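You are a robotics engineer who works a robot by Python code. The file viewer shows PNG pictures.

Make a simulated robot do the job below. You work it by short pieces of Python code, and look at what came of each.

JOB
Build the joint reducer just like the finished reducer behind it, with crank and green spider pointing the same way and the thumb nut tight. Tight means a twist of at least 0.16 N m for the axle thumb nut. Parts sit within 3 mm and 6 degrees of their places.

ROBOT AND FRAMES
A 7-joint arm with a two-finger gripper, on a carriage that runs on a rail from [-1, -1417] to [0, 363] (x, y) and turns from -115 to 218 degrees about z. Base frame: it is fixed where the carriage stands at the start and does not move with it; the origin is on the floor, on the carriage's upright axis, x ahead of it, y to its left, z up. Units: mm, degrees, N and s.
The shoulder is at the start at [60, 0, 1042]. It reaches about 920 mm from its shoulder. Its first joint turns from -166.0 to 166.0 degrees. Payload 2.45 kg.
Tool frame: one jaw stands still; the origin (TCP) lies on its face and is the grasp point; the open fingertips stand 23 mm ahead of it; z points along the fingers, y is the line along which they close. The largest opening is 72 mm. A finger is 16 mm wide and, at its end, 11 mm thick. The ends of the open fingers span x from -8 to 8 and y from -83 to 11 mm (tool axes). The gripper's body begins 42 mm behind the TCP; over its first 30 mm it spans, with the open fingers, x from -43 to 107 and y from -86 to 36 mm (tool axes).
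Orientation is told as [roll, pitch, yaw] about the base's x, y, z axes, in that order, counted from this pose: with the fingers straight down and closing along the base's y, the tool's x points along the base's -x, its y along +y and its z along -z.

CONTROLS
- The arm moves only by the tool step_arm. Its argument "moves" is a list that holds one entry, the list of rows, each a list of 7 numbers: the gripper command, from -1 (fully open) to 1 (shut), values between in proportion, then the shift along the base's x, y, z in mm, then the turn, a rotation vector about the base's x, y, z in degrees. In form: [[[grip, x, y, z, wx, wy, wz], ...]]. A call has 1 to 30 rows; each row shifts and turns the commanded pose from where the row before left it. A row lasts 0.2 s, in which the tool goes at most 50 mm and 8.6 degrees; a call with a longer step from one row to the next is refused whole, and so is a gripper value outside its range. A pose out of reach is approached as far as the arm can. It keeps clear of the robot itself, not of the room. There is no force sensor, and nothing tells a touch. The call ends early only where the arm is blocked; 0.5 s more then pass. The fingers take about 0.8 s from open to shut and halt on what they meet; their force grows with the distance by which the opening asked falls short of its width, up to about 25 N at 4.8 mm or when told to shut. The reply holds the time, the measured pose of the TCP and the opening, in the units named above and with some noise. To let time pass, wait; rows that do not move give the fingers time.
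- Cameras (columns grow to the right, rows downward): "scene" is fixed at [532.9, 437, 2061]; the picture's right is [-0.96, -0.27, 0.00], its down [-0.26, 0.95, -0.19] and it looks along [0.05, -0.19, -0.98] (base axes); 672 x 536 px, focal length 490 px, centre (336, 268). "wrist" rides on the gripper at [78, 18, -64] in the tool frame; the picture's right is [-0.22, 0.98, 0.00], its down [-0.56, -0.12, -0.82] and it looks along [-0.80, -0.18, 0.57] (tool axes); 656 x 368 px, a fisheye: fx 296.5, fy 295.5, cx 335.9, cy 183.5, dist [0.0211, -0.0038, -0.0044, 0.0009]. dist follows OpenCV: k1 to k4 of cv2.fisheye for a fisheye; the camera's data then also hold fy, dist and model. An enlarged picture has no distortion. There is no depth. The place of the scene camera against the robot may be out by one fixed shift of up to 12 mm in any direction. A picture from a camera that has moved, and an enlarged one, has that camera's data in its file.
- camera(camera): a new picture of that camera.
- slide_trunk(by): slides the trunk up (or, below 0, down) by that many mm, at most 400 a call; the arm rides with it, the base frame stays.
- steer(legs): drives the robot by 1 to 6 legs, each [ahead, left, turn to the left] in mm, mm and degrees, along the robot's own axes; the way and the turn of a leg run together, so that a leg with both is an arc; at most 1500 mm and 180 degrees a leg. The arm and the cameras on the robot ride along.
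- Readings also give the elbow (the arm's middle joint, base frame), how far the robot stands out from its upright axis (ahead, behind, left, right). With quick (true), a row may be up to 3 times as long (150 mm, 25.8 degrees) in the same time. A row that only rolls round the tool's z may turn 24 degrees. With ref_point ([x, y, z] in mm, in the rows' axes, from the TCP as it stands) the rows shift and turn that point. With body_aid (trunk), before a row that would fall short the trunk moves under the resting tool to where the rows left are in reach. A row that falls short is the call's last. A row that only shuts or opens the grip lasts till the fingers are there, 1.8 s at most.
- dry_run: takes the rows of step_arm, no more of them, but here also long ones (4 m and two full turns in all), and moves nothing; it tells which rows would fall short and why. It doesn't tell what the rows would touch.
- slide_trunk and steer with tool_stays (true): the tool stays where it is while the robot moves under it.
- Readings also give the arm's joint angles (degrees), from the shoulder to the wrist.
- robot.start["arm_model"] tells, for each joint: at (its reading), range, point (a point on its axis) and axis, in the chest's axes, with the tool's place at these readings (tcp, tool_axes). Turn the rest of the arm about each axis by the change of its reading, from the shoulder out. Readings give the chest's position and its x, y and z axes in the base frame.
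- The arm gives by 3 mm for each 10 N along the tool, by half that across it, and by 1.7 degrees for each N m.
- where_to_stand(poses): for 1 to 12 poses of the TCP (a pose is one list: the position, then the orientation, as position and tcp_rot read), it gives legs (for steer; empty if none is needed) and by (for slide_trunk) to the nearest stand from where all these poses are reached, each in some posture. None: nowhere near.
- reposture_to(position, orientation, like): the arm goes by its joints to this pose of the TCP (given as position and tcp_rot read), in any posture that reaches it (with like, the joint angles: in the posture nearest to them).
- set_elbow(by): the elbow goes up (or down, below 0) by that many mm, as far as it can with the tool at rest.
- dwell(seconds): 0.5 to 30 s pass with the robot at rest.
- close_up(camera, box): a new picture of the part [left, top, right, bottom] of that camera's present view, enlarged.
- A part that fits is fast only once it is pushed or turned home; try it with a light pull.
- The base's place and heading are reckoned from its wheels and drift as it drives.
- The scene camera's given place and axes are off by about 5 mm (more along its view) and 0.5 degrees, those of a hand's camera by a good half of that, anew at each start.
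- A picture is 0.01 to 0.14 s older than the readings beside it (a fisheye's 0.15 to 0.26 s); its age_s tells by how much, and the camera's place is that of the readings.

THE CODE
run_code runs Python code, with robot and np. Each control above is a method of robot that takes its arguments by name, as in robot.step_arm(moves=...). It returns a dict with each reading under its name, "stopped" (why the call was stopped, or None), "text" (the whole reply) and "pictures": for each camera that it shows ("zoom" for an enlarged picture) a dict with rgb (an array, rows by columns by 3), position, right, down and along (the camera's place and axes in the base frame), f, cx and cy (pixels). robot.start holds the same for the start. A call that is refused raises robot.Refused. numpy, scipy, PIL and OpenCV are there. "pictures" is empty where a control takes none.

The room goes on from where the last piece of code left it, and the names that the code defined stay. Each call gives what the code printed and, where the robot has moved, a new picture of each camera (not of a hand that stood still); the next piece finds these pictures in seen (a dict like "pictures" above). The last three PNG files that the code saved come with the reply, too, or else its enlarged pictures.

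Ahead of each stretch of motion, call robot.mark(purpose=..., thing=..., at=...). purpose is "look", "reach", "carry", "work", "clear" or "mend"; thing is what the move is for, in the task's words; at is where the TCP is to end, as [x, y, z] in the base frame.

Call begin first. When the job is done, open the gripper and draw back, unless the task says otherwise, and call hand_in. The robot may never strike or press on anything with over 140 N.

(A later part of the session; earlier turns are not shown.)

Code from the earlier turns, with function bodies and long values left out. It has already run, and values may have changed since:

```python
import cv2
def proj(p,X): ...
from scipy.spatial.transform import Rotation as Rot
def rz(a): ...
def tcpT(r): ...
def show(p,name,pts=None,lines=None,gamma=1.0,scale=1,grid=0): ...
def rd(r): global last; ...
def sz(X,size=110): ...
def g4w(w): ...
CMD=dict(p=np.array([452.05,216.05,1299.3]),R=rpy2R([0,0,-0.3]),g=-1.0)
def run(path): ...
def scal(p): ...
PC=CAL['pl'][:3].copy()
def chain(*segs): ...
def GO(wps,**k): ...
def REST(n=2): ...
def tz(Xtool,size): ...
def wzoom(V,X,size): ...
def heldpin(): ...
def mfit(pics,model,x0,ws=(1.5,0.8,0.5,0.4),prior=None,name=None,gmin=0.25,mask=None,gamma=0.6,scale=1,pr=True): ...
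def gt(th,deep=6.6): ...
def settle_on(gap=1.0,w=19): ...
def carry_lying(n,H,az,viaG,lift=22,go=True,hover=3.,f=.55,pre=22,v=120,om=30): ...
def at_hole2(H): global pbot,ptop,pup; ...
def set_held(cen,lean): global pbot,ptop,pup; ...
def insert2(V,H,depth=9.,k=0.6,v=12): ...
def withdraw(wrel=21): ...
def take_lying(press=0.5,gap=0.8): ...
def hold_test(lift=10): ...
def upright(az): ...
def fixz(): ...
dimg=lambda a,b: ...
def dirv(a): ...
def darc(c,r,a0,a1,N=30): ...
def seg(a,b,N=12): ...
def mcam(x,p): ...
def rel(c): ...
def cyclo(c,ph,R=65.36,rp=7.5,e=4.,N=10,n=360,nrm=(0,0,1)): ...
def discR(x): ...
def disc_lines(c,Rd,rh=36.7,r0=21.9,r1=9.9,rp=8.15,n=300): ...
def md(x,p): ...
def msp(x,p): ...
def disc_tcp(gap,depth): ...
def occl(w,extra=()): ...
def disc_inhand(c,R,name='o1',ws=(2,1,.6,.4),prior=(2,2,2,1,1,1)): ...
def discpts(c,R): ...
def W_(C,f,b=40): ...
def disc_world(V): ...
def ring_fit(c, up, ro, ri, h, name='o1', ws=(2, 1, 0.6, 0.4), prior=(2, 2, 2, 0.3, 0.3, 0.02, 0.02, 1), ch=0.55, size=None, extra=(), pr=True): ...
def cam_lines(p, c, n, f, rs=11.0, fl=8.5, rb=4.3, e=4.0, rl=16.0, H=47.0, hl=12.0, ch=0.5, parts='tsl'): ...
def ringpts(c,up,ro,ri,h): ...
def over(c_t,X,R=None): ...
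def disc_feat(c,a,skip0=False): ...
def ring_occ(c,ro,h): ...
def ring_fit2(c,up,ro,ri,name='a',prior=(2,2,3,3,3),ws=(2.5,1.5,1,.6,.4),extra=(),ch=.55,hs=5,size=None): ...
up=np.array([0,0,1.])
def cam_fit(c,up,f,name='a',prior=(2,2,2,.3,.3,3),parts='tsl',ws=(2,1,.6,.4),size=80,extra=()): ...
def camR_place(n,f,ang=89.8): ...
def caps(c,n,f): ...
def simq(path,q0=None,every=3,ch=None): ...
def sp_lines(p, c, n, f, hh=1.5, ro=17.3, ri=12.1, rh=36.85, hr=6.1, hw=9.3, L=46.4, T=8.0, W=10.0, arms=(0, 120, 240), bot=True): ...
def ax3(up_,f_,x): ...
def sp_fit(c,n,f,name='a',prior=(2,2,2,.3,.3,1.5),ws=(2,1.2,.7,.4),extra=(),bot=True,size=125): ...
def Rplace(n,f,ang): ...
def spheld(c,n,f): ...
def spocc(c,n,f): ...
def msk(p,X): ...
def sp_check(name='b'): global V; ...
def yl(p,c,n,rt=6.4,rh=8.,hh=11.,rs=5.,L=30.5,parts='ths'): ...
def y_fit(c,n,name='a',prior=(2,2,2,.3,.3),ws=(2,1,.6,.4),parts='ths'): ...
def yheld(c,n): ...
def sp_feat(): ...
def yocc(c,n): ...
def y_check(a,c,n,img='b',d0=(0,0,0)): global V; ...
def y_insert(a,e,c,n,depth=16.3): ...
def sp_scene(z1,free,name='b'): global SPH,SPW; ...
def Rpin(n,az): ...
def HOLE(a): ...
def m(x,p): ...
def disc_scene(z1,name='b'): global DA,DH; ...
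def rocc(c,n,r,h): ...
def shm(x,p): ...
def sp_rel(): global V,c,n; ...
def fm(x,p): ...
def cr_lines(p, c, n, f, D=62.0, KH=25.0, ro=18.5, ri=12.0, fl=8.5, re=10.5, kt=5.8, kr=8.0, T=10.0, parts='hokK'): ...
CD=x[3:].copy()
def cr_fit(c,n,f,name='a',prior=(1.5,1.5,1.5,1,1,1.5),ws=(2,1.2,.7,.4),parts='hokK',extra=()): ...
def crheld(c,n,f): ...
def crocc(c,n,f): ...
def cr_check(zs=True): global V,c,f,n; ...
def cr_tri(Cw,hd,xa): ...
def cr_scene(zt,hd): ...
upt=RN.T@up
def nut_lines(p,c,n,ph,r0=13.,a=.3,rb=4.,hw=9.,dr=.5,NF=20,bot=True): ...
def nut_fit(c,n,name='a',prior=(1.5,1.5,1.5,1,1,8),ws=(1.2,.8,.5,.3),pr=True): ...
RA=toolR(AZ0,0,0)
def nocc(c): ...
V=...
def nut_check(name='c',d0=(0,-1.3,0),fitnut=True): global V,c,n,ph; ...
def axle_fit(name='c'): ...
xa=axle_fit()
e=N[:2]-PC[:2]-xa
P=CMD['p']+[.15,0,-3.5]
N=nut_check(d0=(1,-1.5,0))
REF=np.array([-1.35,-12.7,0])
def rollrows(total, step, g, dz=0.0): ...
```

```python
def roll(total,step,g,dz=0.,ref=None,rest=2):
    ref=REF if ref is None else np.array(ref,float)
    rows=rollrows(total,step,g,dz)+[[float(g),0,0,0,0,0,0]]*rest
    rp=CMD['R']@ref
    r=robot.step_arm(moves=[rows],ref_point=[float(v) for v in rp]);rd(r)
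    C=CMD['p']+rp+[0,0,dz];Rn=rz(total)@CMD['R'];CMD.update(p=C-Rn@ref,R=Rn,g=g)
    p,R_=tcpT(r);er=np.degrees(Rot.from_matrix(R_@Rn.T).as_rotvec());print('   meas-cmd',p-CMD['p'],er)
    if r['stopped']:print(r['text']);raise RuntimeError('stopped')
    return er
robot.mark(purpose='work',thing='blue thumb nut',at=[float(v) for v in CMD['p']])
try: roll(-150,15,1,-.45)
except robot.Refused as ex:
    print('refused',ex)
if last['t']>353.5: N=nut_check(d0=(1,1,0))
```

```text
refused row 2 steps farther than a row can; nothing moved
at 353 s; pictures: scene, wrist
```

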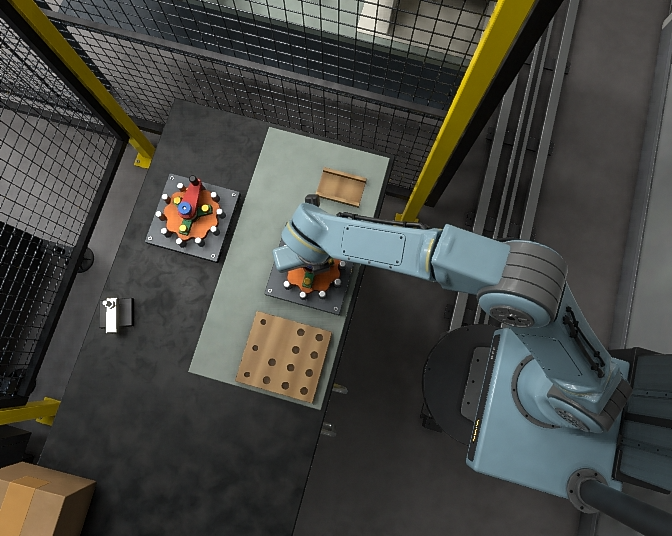

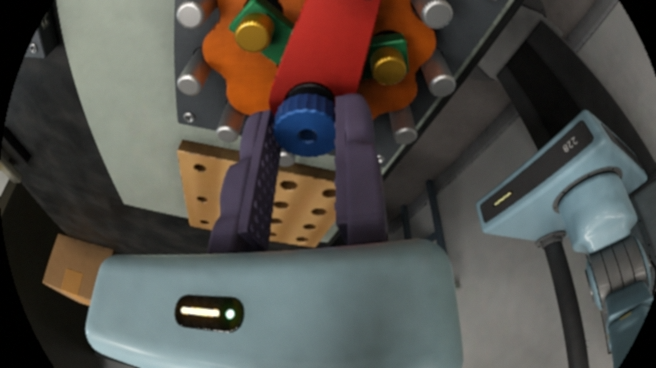

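```python
def rollrows(total,step,g,dz=0.):
    n=int(np.ceil(abs(total)/step))+1;w=np.ones(n);w[0]=w[-1]=.5;w=w/w.sum()
    z=w*dz
    if abs(total)*w.max()>8.5: z=np.zeros(n);z[0]=z[-1]=dz/2
    return [[float(g),0.,0.,float(b),0.,0.,float(total*k)] for k,b in zip(w,z)]
STEP=15
try: roll(-150,15,1,-.45)
except robot.Refused as ex:
    print('refused',ex);STEP=8.4;roll(-150,8.4,1,-.45)
N=nut_check(d0=(1,1,0))
```

```text
refused row 2 steps farther than a row can; nothing moved
t 357.3 pos [639.8, 264.6, 1099.5] rot [-0.1, 0.0, -27.9] w 25.0 q [-3.1, 39.6, -20.5, 79.0, -6.9, 75.5, -13.0] chest [0.4, 360.1, 1098.7] stop None
   meas-cmd [1.24 0.39 1.69] [-0.09  0.05  0.1 ]
fit [ -2.49 -13.21  15.11   0.09  -0.13   0.27] +- [0.13 0.06 0.16 0.18 0.25 0.28] inl 0.99 med 0.020 n 168
fit [-0.11  0.05  0.81  0.05 -0.01  0.03] +- [0.09 0.07 0.05 0.04 0.06 0.03] inl 0.76 med 0.104 n 263
    ['h18', 'h54', 'h198', 'h234', 'q0', 'd0', 'd3', 'd5'] true-cmd [1.13 0.45 0.32] read-true [-0.05  0.25  0.9 ]
nut rim [ 635.71  251.81 1083.02] [0. 0. 1.] phase 0.2656551535285285
at 357 s; pictures: scene, wrist, a.png
```

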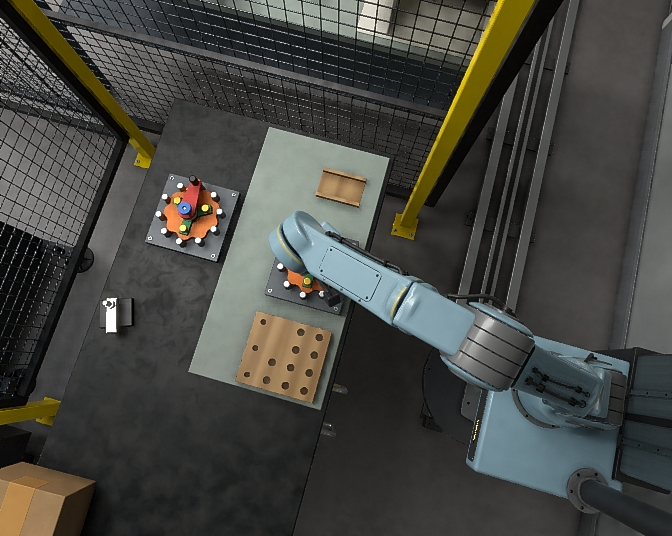

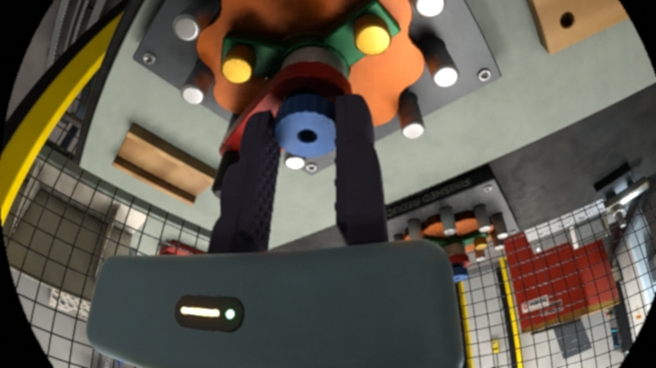

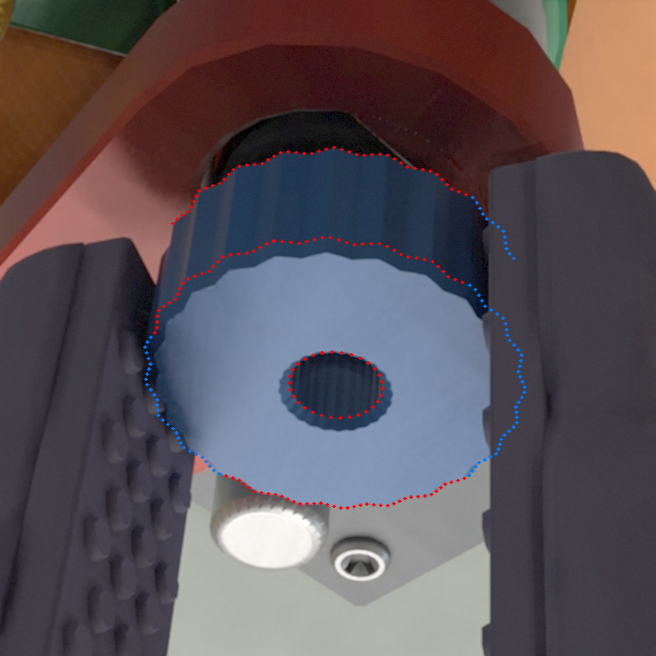

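```python
print(last["joints allow a turn about the tool's z of"])
r=robot.dry_run(moves=[rollrows(-185,8.4,1,-.3)],ref_point=[float(v) for v in CMD['R']@REF]);print(r['text'][:300])
roll(-185,8.4,1,-.3)
N=nut_check(d0=(1.5,0,.7))
```

```text
[270.0, -190.0]
every row is in reach
t 362.6 pos [629.6, 240.7, 1097.9] rot [0.1, 0.0, 147.2] w 25.0 q [-23.8, 56.9, -72.1, 80.6, 24.6, 96.7, 134.7] chest [0.5, 360.2, 1098.9] stop None
   meas-cmd [ 1.59 -0.27  0.39] [-0.08  0.05  0.2 ]
fit [ -2.44 -13.17  15.09   0.1    0.06   0.31] +- [0.12 0.06 0.14 0.16 0.23 0.25] inl 1.00 med 0.014 n 169
fit [ 0.93 -0.93 -0.31  0.14 -0.16  0.24] +- [0.11 0.09 0.06 0.06 0.07 0.04] inl 0.71 med 0.072 n 209
    ['h18', 'h54', 'h198', 'q0', 'd0', 'd2', 'd5'] true-cmd [ 2.98 -1.9  -0.37] read-true [-1.29  1.86  1.04]
nut rim [ 636.04  251.52 1082.09] [ 0. -0.  1.] phase 0.30740060431554617
at 363 s; pictures: scene, wrist, a.png
```

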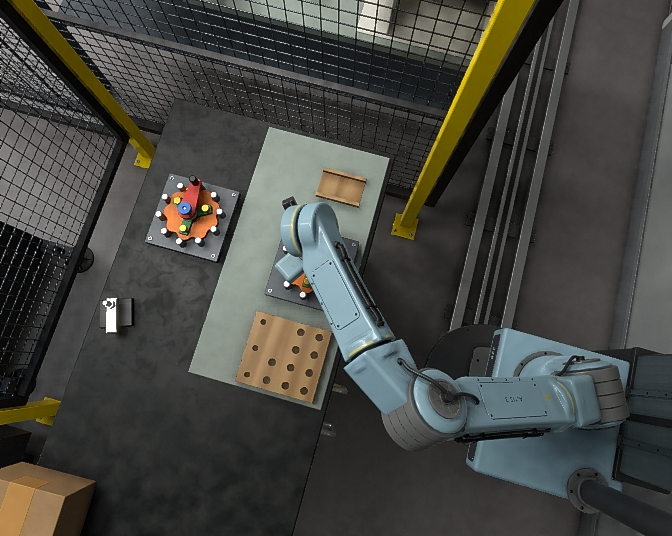

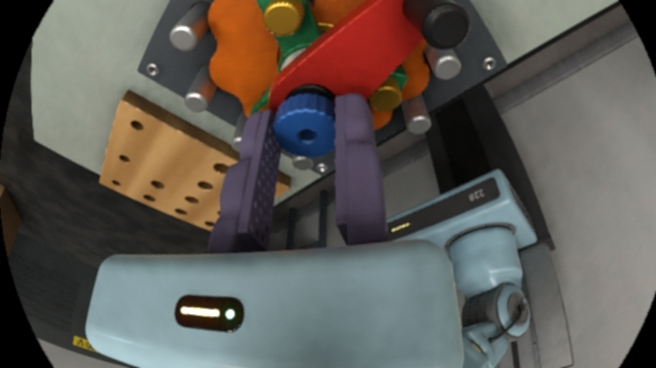

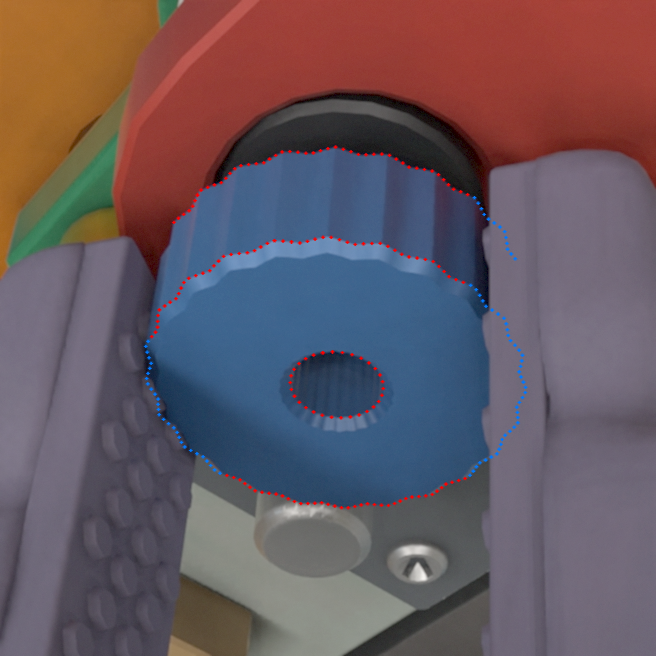

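```python
def wind_back(total,gap=5.,step=16.):
    g=g4w(38);R_=CMD['R']
    P=CMD['p']+R_[:,1]*gap
    run([(CMD['p'].copy(),R_,g),(CMD['p']*.5+P*.5,R_,g),(P,R_,g)])
    ref=REF+[0,-gap,0];rp=R_@ref
    n_=int(np.ceil(total/step))+3;w=np.ones(n_);w[[0,-1]]=.25;w[[1,-2]]=.65;w/=w.sum()
    rows=[[g,0.,0.,0.,0.,0.,float(total*k)] for k in w]+[[g,0,0,0,0,0,0]]*3
    r=robot.step_arm(moves=[rows],ref_point=[float(v) for v in rp],quick=True);rd(r)
    C=CMD['p']+rp;Rn=rz(total)@R_;CMD.update(p=C-Rn@ref,R=Rn,g=g)
    p,Rm=tcpT(r);print('   meas-cmd',p-CMD['p'],np.degrees(Rot.from_matrix(Rm@Rn.T).as_rotvec()))
    if r['stopped']:print(r['text']);raise RuntimeError('stopped')
robot.mark(purpose='work',thing='blue thumb nut',at=[float(v) for v in CMD['p']])
wind_back(335)
c=np.array([-2.5,-18.2,15.1]);c,n,ph=nut_fit(c,upt,ws=(3,2,1.2,.8,.5,.3),prior=(2,2,2,.5,.5,8))
N=nut_check(d0=(1,-1.5,0),fitnut=False)
z1=scal(sz(np.array([PC[0],PC[1]-15,1050.]),170));show(z1,'b',gamma=.6,lines=cr_lines(z1,np.r_[PC[:2],1064.3],up,dirv(269.8),*CD))
```

```text
t 364.3 pos [628.3, 237.5, 1098.6] rot [0.1, 0.0, 147.2] w 38.4 q [-23.5, 56.7, -72.1, 81.0, 24.6, 96.5, 134.3] chest [0.5, 360.2, 1098.9] stop None
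   rows 3 meas-cmd [3.02 0.72 1.09] [-0.08  0.05  0.2 ]
t 369.7 pos [621.6, 243.3, 1098.6] rot [-0.2, 0.1, 122.2] w 38.4 q [21.9, 37.0, 17.0, 83.0, -31.7, 72.4, -145.3] chest [0.4, 360.2, 1098.7] stop None
   meas-cmd [2.1  1.47 1.09] [ 0.02 -0.22  0.2 ]
fit [ -1.83 -17.86  15.34   0.2    0.1   10.3 ] +- [0.09 0.05 0.11 0.14 0.17 0.21] inl 0.97 med 0.020 n 251
fit [ 0.51  0.35 -0.01  0.1  -0.02 -0.15] +- [0.08 0.08 0.06 0.06 0.05 0.03] inl 0.64 med 0.141 n 276
    ['h18', 'h90', 'h162', 'h198', 'h234', 'h342', 'q0', 'd0', 'd2', 'd5'] true-cmd [ 2.33 -1.54 -0.37] read-true [-0.09  2.66  1.84]
nut rim [ 636.04  251.35 1081.86] [ 0. -0.  1.] phase 10.297797655904834
at 370 s; pictures: scene, wrist, a.png, b.png
```

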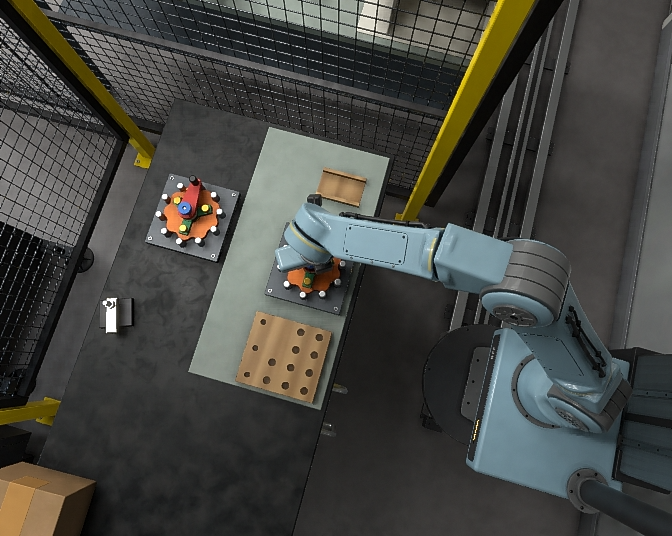

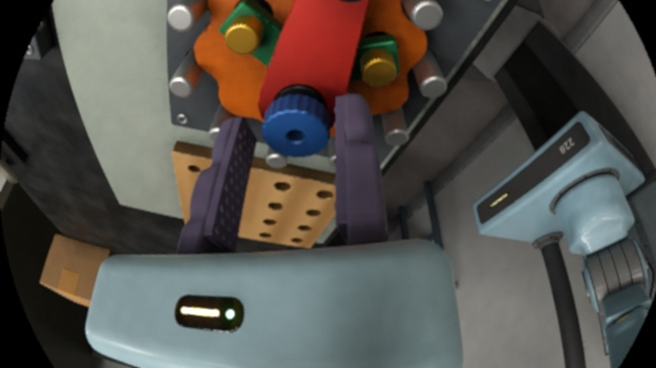

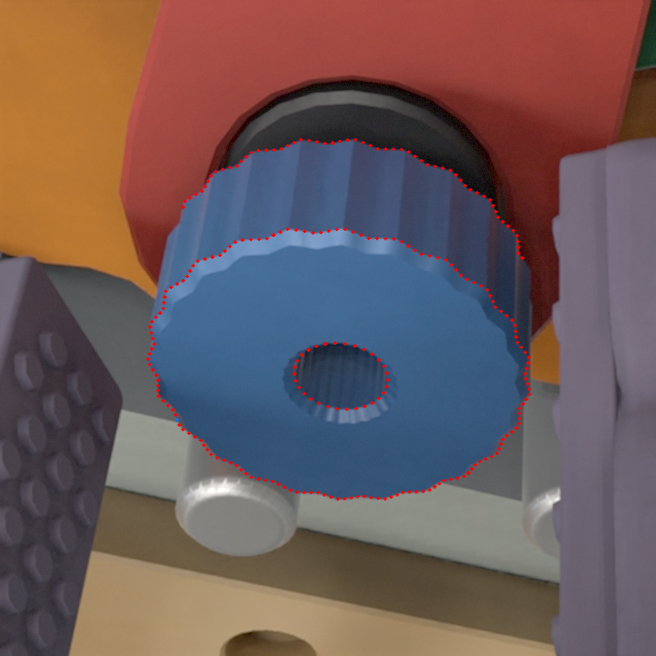

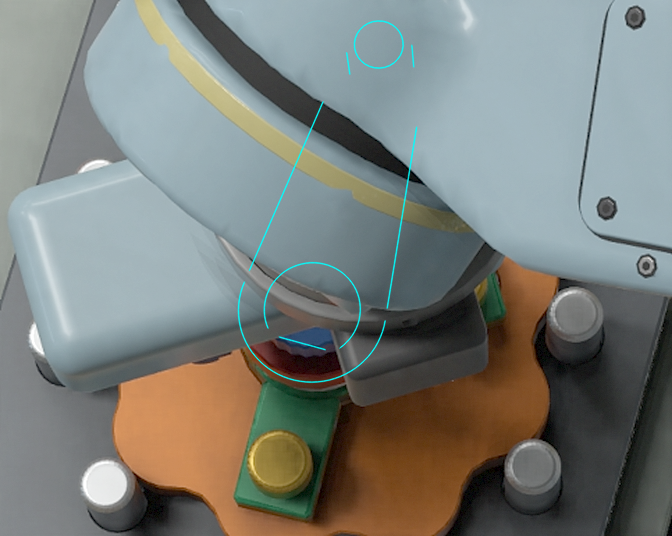

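```python
def regrip(c,zt=14.5):
    global REF
    d=c-np.array([-1.4,-13.35,zt]);R_=CMD['R'];P=CMD['p']+R_@d
    run([(CMD['p']*.5+P*.5,R_,CMD['g']),(P,R_,CMD['g']),(P,R_,1.),(P,R_,1.)])
    REF=np.array([-.2,-12.7,0])
def stroke(total,dz,step=12.9,rest=2):
    n_=int(np.ceil(abs(total)/step))+1;w=np.ones(n_);w[[0,-1]]=.5;w/=w.sum()
    rows=[[1.,0.,0.,float(dz*k),0.,0.,float(total*k)] for k in w]+[[1.,0,0,0,0,0,0]]*rest
    rp=CMD['R']@REF
    r=robot.step_arm(moves=[rows],ref_point=[float(v) for v in rp],quick=bool(abs(total)*w.max()>8.5));rd(r)
    C=CMD['p']+rp+[0,0,dz];Rn=rz(total)@CMD['R'];CMD.update(p=C-Rn@REF,R=Rn,g=1.)
    p,Rm=tcpT(r);er=np.degrees(Rot.from_matrix(Rm@Rn.T).as_rotvec());print('   meas-cmd',p-CMD['p'],er)
    if r['stopped']:print(r['text']);raise RuntimeError('stopped')
    return er
regrip(c)
c,n,ph=nut_fit(np.array([-1.4,-13.2,14.5]),upt,name='b');print(c,ph)
stroke(-335,-1.1)
N=nut_check(d0=(1.5,0,.3))
```

```text
t 371.3 pos [625.4, 245.4, 1098.1] rot [-0.1, 0.1, 122.2] w 25.7 q [21.4, 37.5, 16.9, 82.3, -31.9, 72.8, -145.1] chest [0.7, 360.3, 1098.7] stop None
   rows 4 meas-cmd [2.3  0.81 1.44] [-0.03 -0.14  0.2 ]
fit [ -1.44 -13.23  14.46   0.24  -0.12  10.63] +- [0.12 0.06 0.15 0.16 0.24 0.26] inl 0.98 med 0.018 n 177
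[ -1.44 -13.23  14.46] 10.626192226940328
t 377.2 pos [629.1, 242.0, 1096.7] rot [-0.1, 0.0, 147.1] w 25.1 q [-24.1, 57.3, -72.7, 81.1, 25.3, 96.7, 134.1] chest [0.0, 360.7, 1099.7] stop None
   meas-cmd [2.09 1.27 1.14] [ 0.08 -0.05  0.1 ]
fit [ -1.46 -13.24  14.59   0.19   0.09  11.6 ] +- [0.12 0.06 0.14 0.16 0.23 0.25] inl 0.99 med 0.013 n 172
fit [ 0.59 -0.85  0.25  0.12 -0.15  0.19] +- [0.1  0.09 0.07 0.06 0.07 0.04] inl 0.73 med 0.078 n 208
    ['h18', 'h54', 'h198', 'q0', 'd0', 'd2', 'd5'] true-cmd [ 3.02 -1.18  0.05] read-true [-0.56  2.43  1.15]
nut rim [ 636.01  251.53 1081.09] [-0. -0.  1.] phase 11.596906671636301
at 377 s; pictures: scene, wrist, b.png, a.png
```

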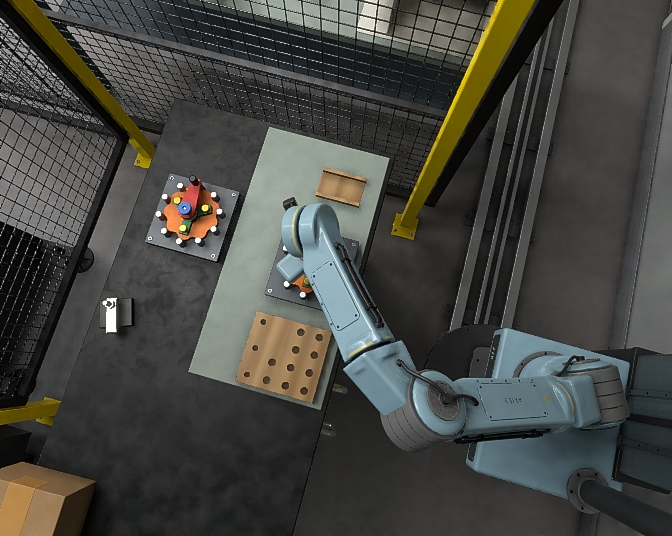

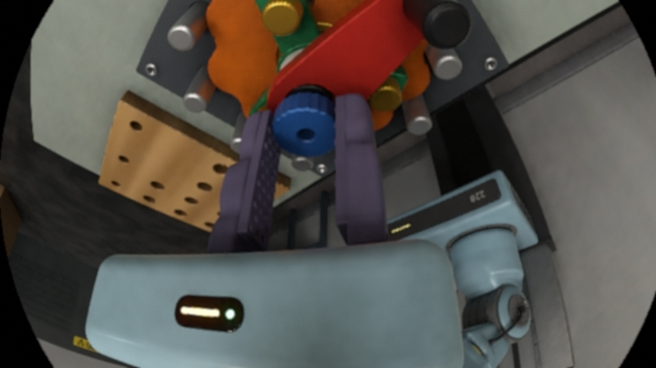

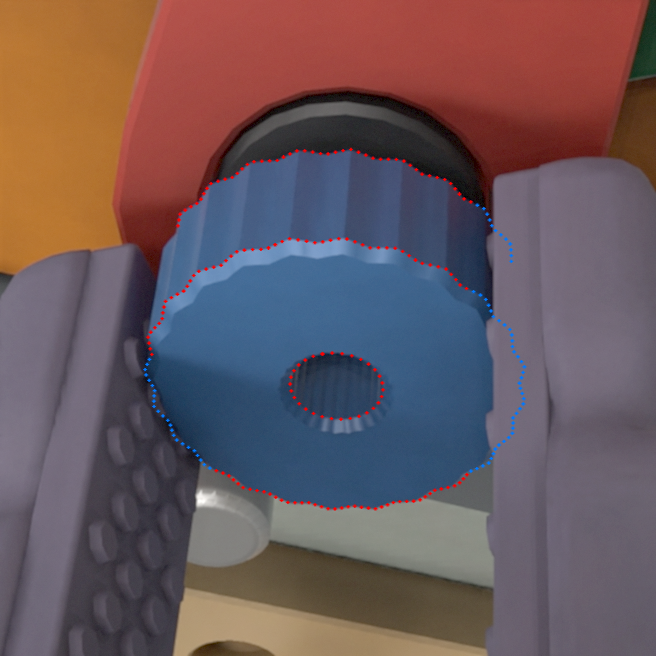

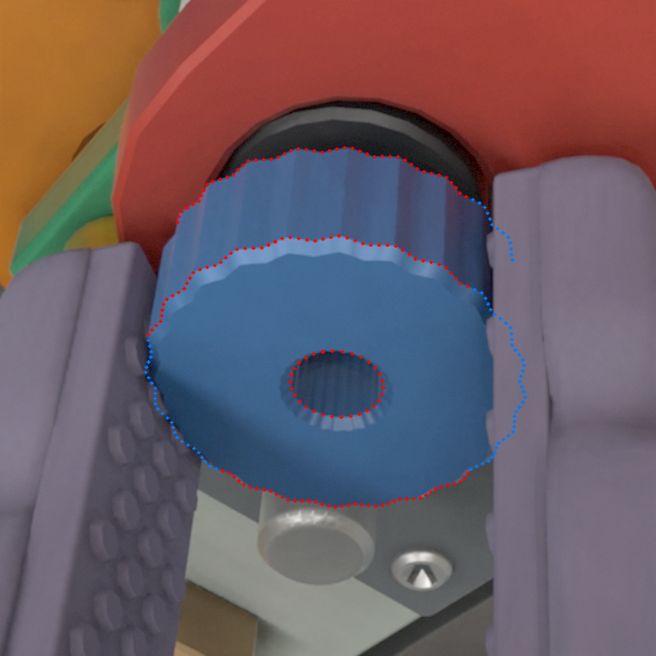

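```python
wind_back(335)
c=np.array([-1.0,-18.0,14.8]);c,n,ph=nut_fit(c,upt,name='b',ws=(3,2,1.2,.8,.5,.3),prior=(2,2,2,.5,.5,8));print('open phase',ph)
regrip(c)
c,n,ph0=nut_fit(np.array([-1.4,-13.2,14.5]),upt,name='b');print(c,ph0)
stroke(-165,-.45,step=8.4)
N=nut_check(d0=(1,0,.5));print('slip',(ph-ph0+7.5)%15-7.5)
```

```text
t 378.3 pos [625.3, 236.8, 1097.6] rot [-0.1, 0.0, 147.1] w 38.3 q [-23.8, 57.1, -72.7, 81.5, 25.3, 96.4, 133.6] chest [0.0, 360.5, 1099.7] stop None
   rows 3 meas-cmd [1.01 0.26 2.04] [ 0.08 -0.05  0.1 ]
t 383.8 pos [619.8, 241.5, 1097.2] rot [-0.1, 0.2, 122.6] w 38.3 q [22.4, 37.1, 17.8, 83.4, -32.3, 72.1, -145.2] chest [-0.1, 360.5, 1099.3] stop None
   meas-cmd [ 0.94 -0.44  1.64] [-0.12 -0.19  0.6 ]
fit [ -2.22 -18.96  14.59   0.25   0.06   6.2 ] +- [0.09 0.05 0.11 0.14 0.17 0.21] inl 0.97 med 0.020 n 250
open phase 6.196553400017025
t 385.4 pos [623.6, 245.9, 1097.2] rot [0.0, 0.1, 122.7] w 25.4 q [21.9, 37.6, 17.7, 82.6, -32.4, 72.6, -144.9] chest [0.1, 360.6, 1099.3] stop None
   rows 4 meas-cmd [0.42 0.29 1.72] [-0.08 -0.05  0.7 ]
fit [ -0.69 -13.39  14.41   0.23  -0.1    6.22] +- [0.12 0.06 0.14 0.16 0.23 0.25] inl 0.99 med 0.015 n 177
[ -0.69 -13.39  14.41] 6.224431798622069
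t 390.1 pos [643.9, 261.0, 1096.5] rot [0.2, -0.2, -42.3] w 25.4 q [-4.3, 40.6, -23.2, 78.2, -4.7, 75.7, -0.3] chest [0.2, 360.3, 1099.5] stop None
   meas-cmd [ 1.54 -0.93  1.47] [ 0.01 -0.28  0.7 ]
fit [ -0.65 -13.33  14.33   0.07  -0.09   6.47] +- [0.12 0.06 0.14 0.17 0.23 0.26] inl 0.98 med 0.022 n 178
fit [ 0.47  1.33  0.16  0.03 -0.14 -0.11] +- [0.09 0.08 0.06 0.06 0.06 0.04] inl 0.75 med 0.110 n 293
    ['h18', 'h54', 'h198', 'h234', 'h342', 'd0', 'd2', 'd3', 'd5'] true-cmd [1.59 0.35 0.45] read-true [-0.76 -0.4   1.33]
nut rim [ 635.52  252.03 1081.07] [-0.01  0.    1.  ] phase 6.4688338989152
slip 0.24440210029313114
at 390 s; pictures: scene, wrist, b.png, a.png
```

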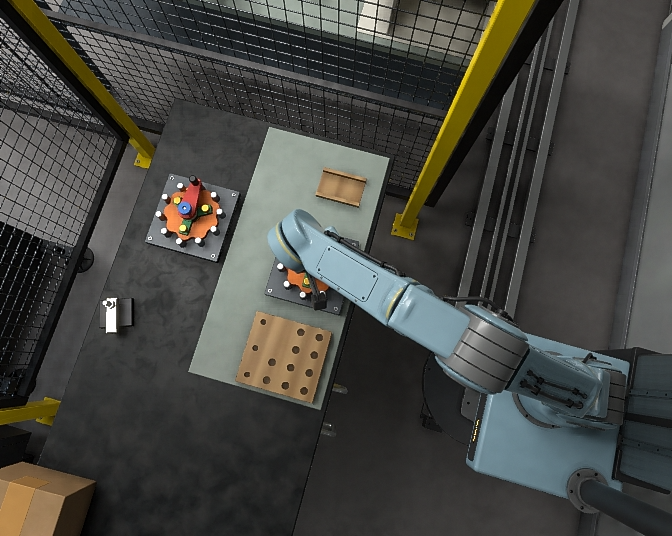

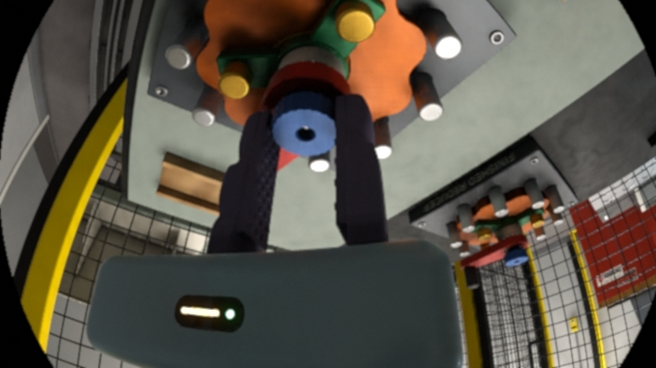

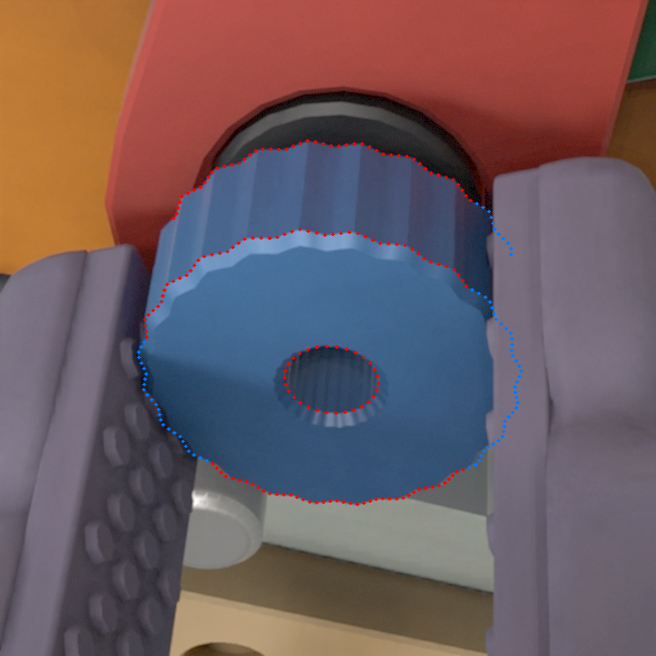

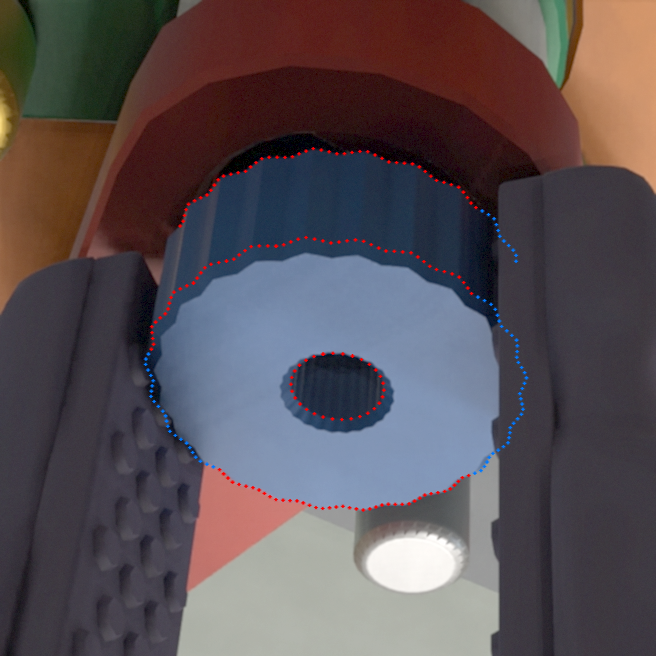

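```python
REF=np.array([.4,-12.8,0])
stroke(-170,-.4,step=8.4)
N=nut_check(d0=(1.5,0,.5));print('slip',(ph-ph0+7.5)%15-7.5)
```

```text
t 395.0 pos [627.6, 242.5, 1097.3] rot [0.3, 0.1, 147.1] w 25.4 q [-24.4, 57.1, -72.7, 81.4, 25.1, 96.2, 134.6] chest [2.0, 360.9, 1098.5] stop None
   meas-cmd [1.57 0.17 2.67] [-0.31  0.08  0.1 ]
fit [ -0.62 -13.33  14.5    0.19  -0.14   7.09] +- [0.11 0.05 0.13 0.15 0.22 0.24] inl 1.00 med 0.014 n 178
fit [ 1.19 -1.57 -0.12  0.1  -0.12  0.13] +- [0.1  0.09 0.06 0.06 0.06 0.04] inl 0.69 med 0.080 n 208
    ['h18', 'h54', 'h198', 'q0', 'd0', 'd2', 'd5'] true-cmd [ 3.37 -2.32  0.2 ] read-true [-1.4   2.71  1.63]
nut rim [ 636.12  251.5  1080.31] [ 0. -0.  1.] phase 7.092712717550525
slip 0.8682809189284555
at 395 s; pictures: scene, wrist, a.png
```

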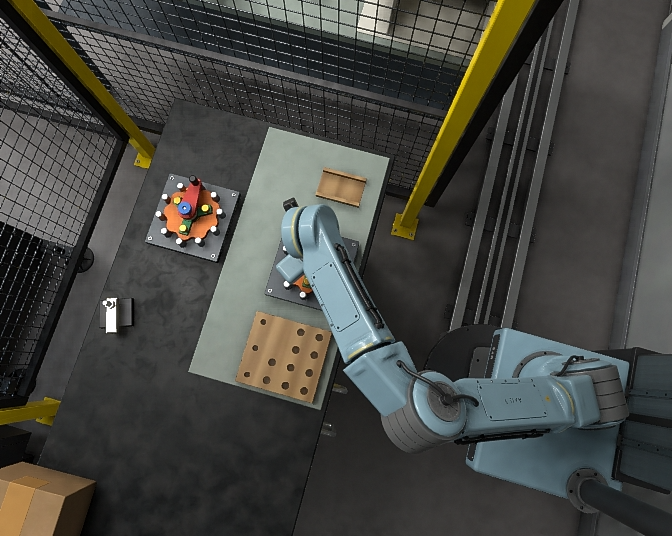

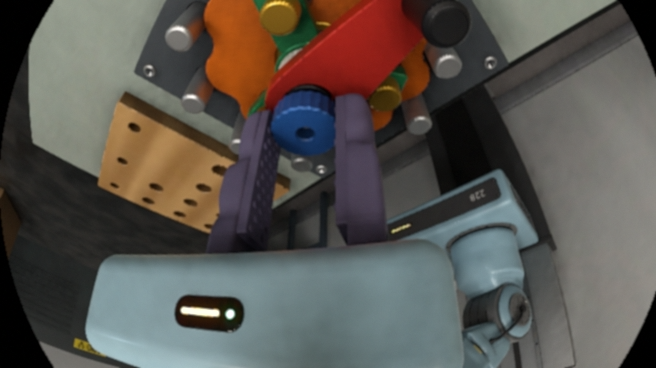

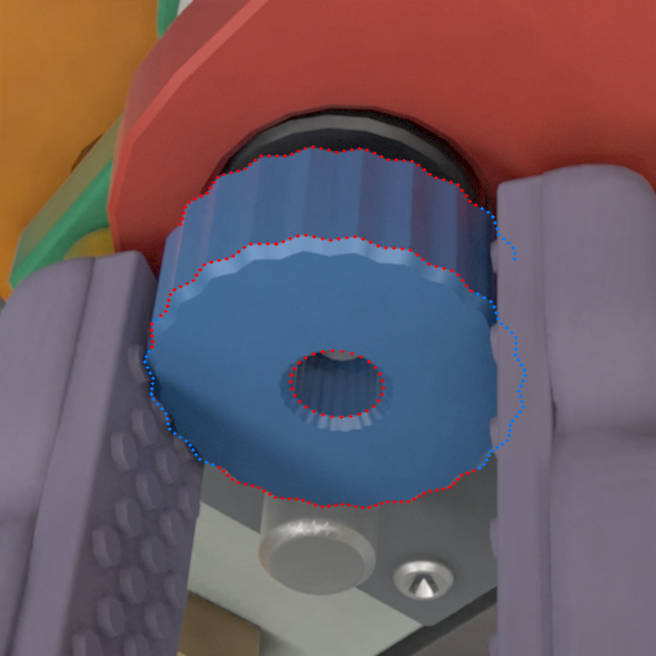

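```python
wind_back(335)
c=np.array([-1.2,-18.4,14.6]);c,n,ph=nut_fit(c,upt,name='b',ws=(3,2,1.2,.8,.5,.3),prior=(2,2,2,.5,.5,8));print('open phase',ph)
regrip(c)
c,n,ph0=nut_fit(np.array([-1.2,-13.3,14.5]),upt,name='b');print(c,ph0)
REF=np.array([c[0]+1.2,-12.8,0])
y0=np.degrees(Rot.from_matrix(tcpT(last)[1]@CMD['R'].T).as_rotvec())[2]
er=stroke(-97,-.2,step=8.4)
N=nut_check(d0=(1,0,.5));print('slip',(ph-ph0+7.5)%15-7.5,'yaw lag',er[2]-y0)
```

```text
t 396.2 pos [624.3, 238.7, 1096.4] rot [0.3, 0.1, 147.1] w 37.5 q [-24.2, 56.8, -72.7, 82.0, 24.9, 96.0, 134.1] chest [1.6, 361.1, 1098.5] stop None
   rows 3 meas-cmd [0.99 0.57 1.77] [-0.31  0.08  0.1 ]
t 401.7 pos [618.5, 243.8, 1097.8] rot [0.1, 0.2, 122.4] w 37.5 q [22.3, 36.8, 17.9, 83.6, -32.4, 72.2, -144.7] chest [1.6, 361.1, 1098.4] stop None
   meas-cmd [0.47 0.05 3.17] [-0.22 -0.02  0.4 ]
fit [  0.71 -18.86  16.53   0.24  -0.07   1.91] +- [0.09 0.04 0.11 0.14 0.17 0.21] inl 0.98 med 0.020 n 251
open phase 1.9115113181931718
t 403.3 pos [625.3, 245.2, 1095.6] rot [0.2, 0.2, 122.3] w 26.1 q [21.8, 37.9, 17.7, 82.1, -32.8, 73.0, -144.8] chest [1.3, 359.7, 1097.0] stop None
   rows 4 meas-cmd [1.48 0.33 3.  ] [-0.28  0.06  0.3 ]
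fit [ -1.99 -13.44  14.11   0.26  -0.15   1.97] +- [0.12 0.06 0.14 0.16 0.23 0.25] inl 0.97 med 0.017 n 179
[ -1.99 -13.44  14.11] 1.9698090910214523
t 406.8 pos [628.5, 264.1, 1095.7] rot [0.2, 0.1, 25.5] w 26.1 q [5.5, 37.0, -6.0, 82.2, -15.6, 71.8, -58.3] chest [-0.9, 360.0, 1100.2] stop None
   meas-cmd [0.37 0.5  3.3 ] [0.14 0.18 0.5 ]
fit [ -1.97 -13.44  14.06   0.14  -0.04   2.1 ] +- [0.12 0.06 0.15 0.16 0.22 0.25] inl 0.99 med 0.018 n 179
fit [-0.63  0.18  1.2   0.01 -0.1  -0.08] +- [0.07 0.07 0.09 0.04 0.06 0.02] inl 0.86 med 0.085 n 208
    ['h54', 'h90', 'h126', 'q0', 'q1', 'd1', 'd3'] true-cmd [-0.09 -0.67  2.28] read-true [-0.23  0.88  1.08]
nut rim [ 635.58  251.67 1080.58] [-0. -0.  1.] phase 2.099255156257159
slip 0.12944606523570634 yaw lag 0.20017450753871868
at 407 s; pictures: scene, wrist, b.png, a.png
```

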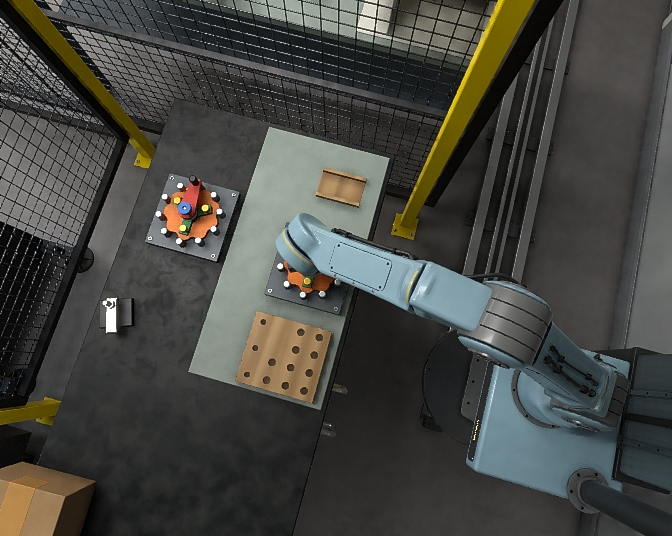

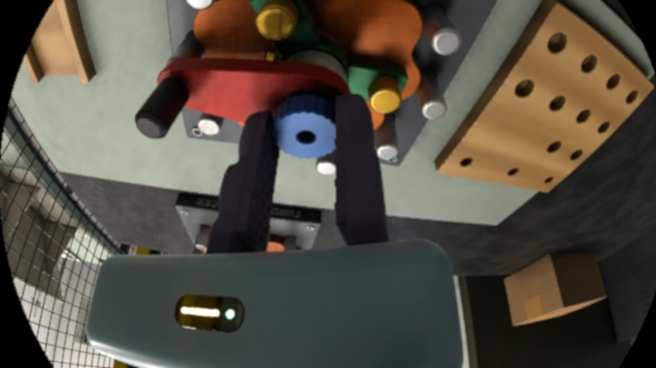

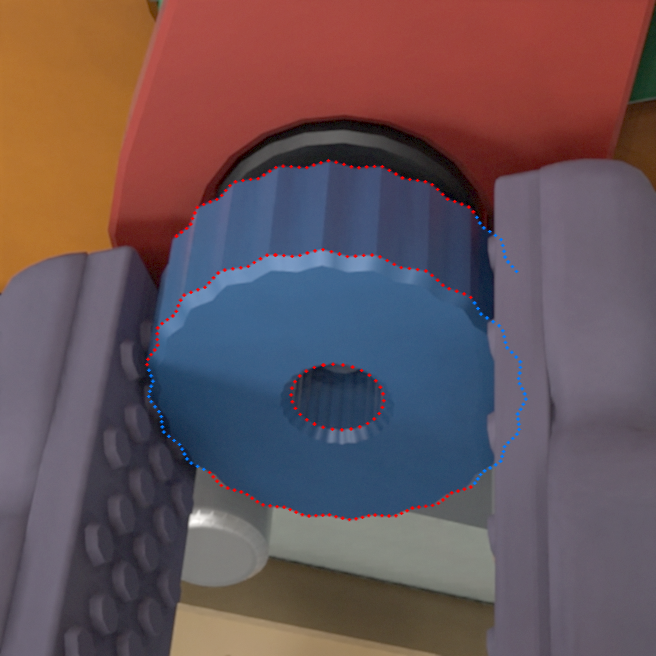

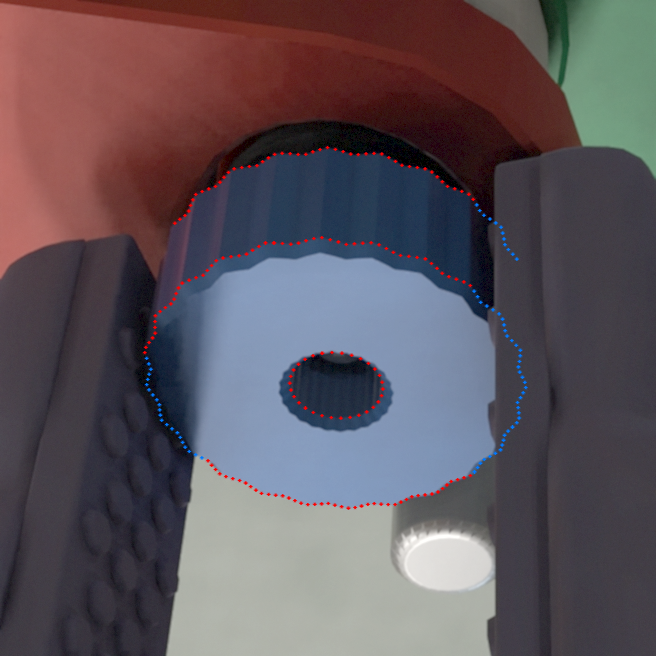

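```python
y0=er[2];ph0=ph
er=stroke(-97,0.,step=8.4)
N=nut_check(d0=(.5,0,1.2));print('slip',(ph-ph0+7.5)%15-7.5,'yaw lag',er[2]-y0)
```

```text
t 409.9 pos [646.3, 257.9, 1096.5] rot [0.0, 0.2, -71.6] w 26.1 q [-7.5, 42.7, -30.4, 77.0, 0.1, 78.1, 23.9] chest [-0.9, 360.0, 1100.2] stop None
   meas-cmd [0.12 0.86 4.1 ] [0.19 0.06 0.4 ]
fit [ -0.23 -12.2   11.62  -4.22  -0.8    1.36] +- [0.22 0.11 0.25 0.23 0.35 0.41] inl 0.84 med 0.097 n 186
fit [ 1.39  1.46 -0.28 -0.   -0.11 -0.1 ] +- [0.1  0.08 0.06 0.07 0.06 0.04] inl 0.85 med 0.076 n 263
    ['h18', 'h162', 'h198', 'h342', 'd2', 'd5'] true-cmd [1.76 1.09 1.59] read-true [-1.42  0.07  1.94]
nut rim [ 636.46  254.12 1082.34] [ 0.03 -0.07  1.  ] phase 1.3615363549213972
slip -0.7377188013357614 yaw lag -0.09982523861122866
at 410 s; pictures: scene, wrist, a.png
```

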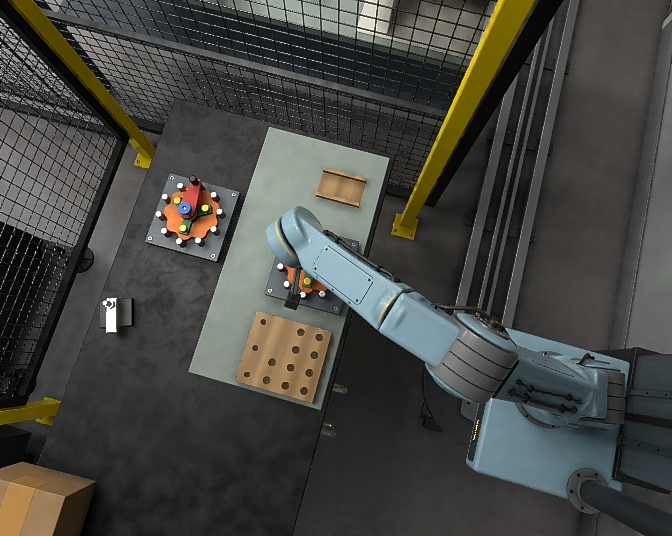

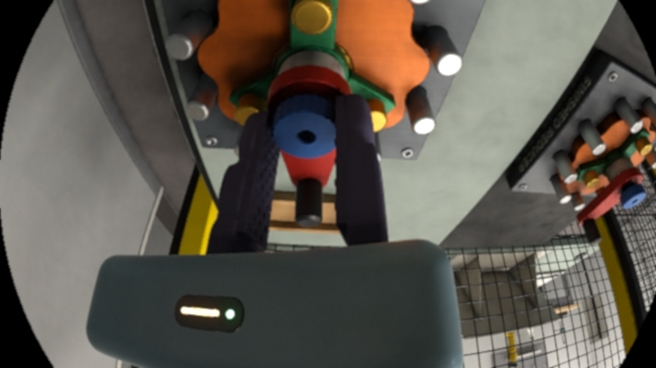

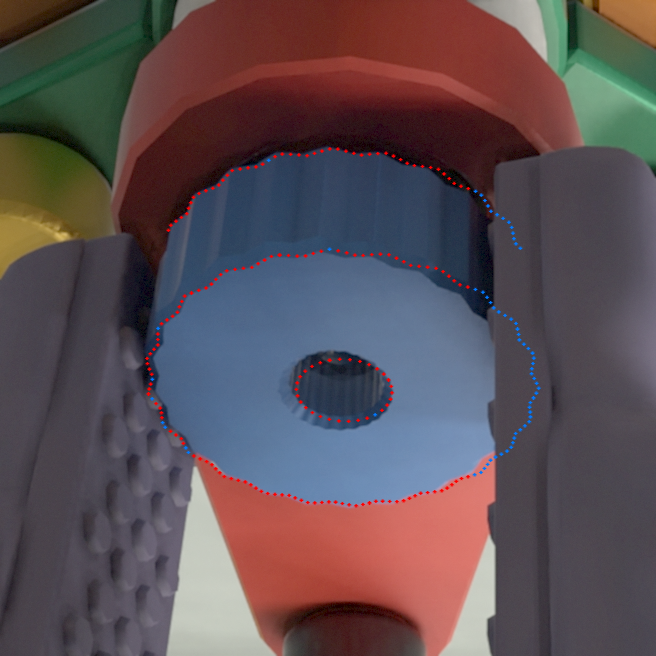

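```python
def nut_phase(c,name='a'):
    z=tz(c-upt*4,46);mk=occl(last['width'])
    def m(x,p,a=.26): return nut_lines(p,x[:3],upt,x[3],13.5,a,3.36,9.18,0,NF=24)
    g=cv2.GaussianBlur(z['rgb'].astype(np.float32),(0,0),1.5);G=np.sqrt((cv2.Sobel(g,cv2.CV_32F,1,0)**2+cv2.Sobel(g,cv2.CV_32F,0,1)**2).sum(2))
    sc=[]
    for q in np.arange(0,15,.5):
        L=m(np.r_[c,q],z);X=np.vstack([L[0],L[2]]);ok=~mk(z,X) if not sc else ok;uv=proj(z,X)[ok]-.5
        sc.append(np.sqrt(cv2.remap(G,uv[:,0].astype(np.float32)[None],uv[:,1].astype(np.float32)[None],cv2.INTER_LINEAR)).mean())
    x=mfit(z,m,np.r_[c,np.argmax(sc)*.5],ws=(.4,.3),prior=(.3,.3,.3,5),name=name,gamma=.55,mask=mk)
    return x[:3],x[3]%15
c,ph=nut_phase(np.array([-1.97,-13.44,14.06]));print(ph)
y0=er[2];ph0=ph
er=stroke(-142,0.,step=8.4)
c,ph=nut_phase(c)
N=nut_check(d0=(1.5,-.5,1.2),fitnut=False);print('slip',(ph-ph0+7.5)%15-7.5,'yaw lag',er[2]-y0)
```

```text
fit [ -1.88 -13.46  14.07   2.31] +- [0.08 0.04 0.1  0.26] inl 0.99 med 0.023 n 178
2.3086982973690304
t 414.0 pos [628.2, 242.3, 1095.6] rot [0.1, -0.1, 146.7] w 26.1 q [-24.0, 57.4, -72.4, 81.1, 25.2, 96.3, 135.0] chest [-0.8, 359.9, 1100.7] stop None
   meas-cmd [0.45 1.03 3.2 ] [-0.03  0.14  0.7 ]
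fit [ -1.9  -13.4   14.09   2.43] +- [0.08 0.04 0.1  0.24] inl 0.98 med 0.016 n 179
fit [ 0.91 -1.16 -0.34  0.05 -0.03 -0.02] +- [0.09 0.07 0.06 0.05 0.06 0.03] inl 0.81 med 0.073 n 205
    ['h18', 'h54', 'h198', 'q0', 'd0', 'd2', 'd5'] true-cmd [ 2.65 -1.91  0.99] read-true [-1.58  3.32  1.47]
nut rim [ 636.16  251.61 1079.29] [-0.07  0.03  1.  ] phase 2.4331604321209945
slip 0.12446213475196366 yaw lag 0.3000873172312475
at 414 s; pictures: scene, wrist, a.png
```

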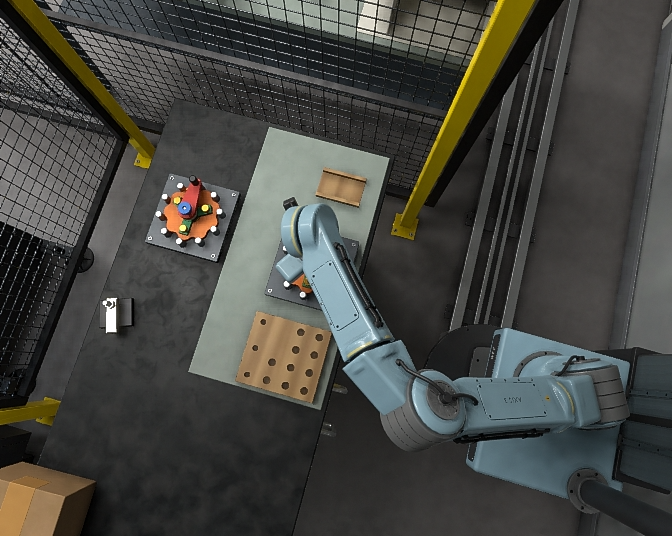

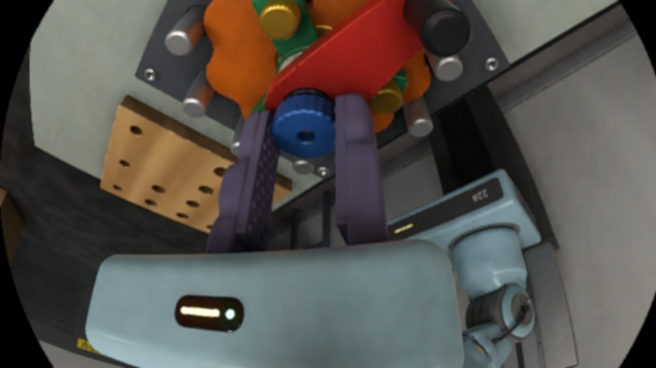

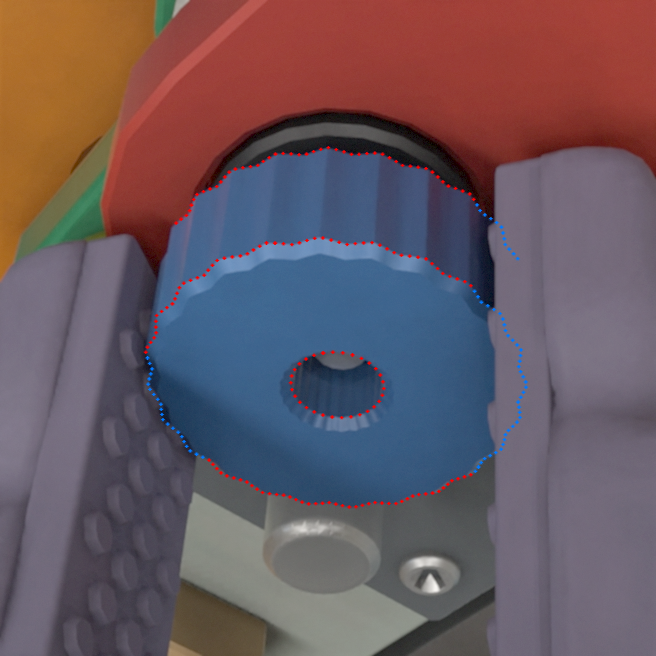

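```python
print(last["joints allow a turn about the tool's z of"])
y0=er[2];ph0=ph
er=stroke(-22,0.,step=6)
c,ph=nut_phase(c)
N=nut_check(d0=(1.5,-.5,1.2),fitnut=False);print('slip',(ph-ph0+7.5)%15-7.5,'yaw lag',er[2]-y0)
z1=scal(sz(np.array([PC[0],PC[1]-15,1050.]),170));show(z1,'b',gamma=.6,lines=cr_lines(z1,np.r_[PC[:2],1064.3],up,dirv(269.8),*CD))
z=wzoom(V,np.r_[PC[:2],1070.]+dirv(270)*35,120);show(z,'c',gamma=.6,lines=cr_lines(z,np.r_[PC[:2],1064.3],up,dirv(269.8),*CD))
```

```text
[90.0, -360.0]
t 415.5 pos [625.0, 244.9, 1095.1] rot [0.1, -0.2, 124.5] w 26.1 q [-25.9, 60.7, -78.4, 82.3, 27.9, 101.1, 152.1] chest [-0.8, 359.8, 1100.7] stop None
   meas-cmd [0.91 0.38 2.7 ] [0.11 0.2  0.5 ]
fit [ -1.97 -13.47  14.22   2.43] +- [0.08 0.05 0.1  0.24] inl 0.98 med 0.016 n 179
fit [ 0.39 -1.48 -0.33  0.15 -0.01 -0.06] +- [0.09 0.07 0.05 0.06 0.05 0.04] inl 0.65 med 0.144 n 311
    ['h18', 'h54', 'h162', 'h198', 'h234', 'h342', 'q0', 'd0', 'd2', 'd5'] true-cmd [ 2.08 -2.45  0.91] read-true [-1.1   3.41  1.38]
nut rim [ 636.13  251.36 1079.11] [-0.05  0.05  1.  ] phase 2.4285898166983286
slip -0.004570615422665902 yaw lag -0.1999130127696671
at 416 s; pictures: scene, wrist, a.png, b.png, c.png
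```

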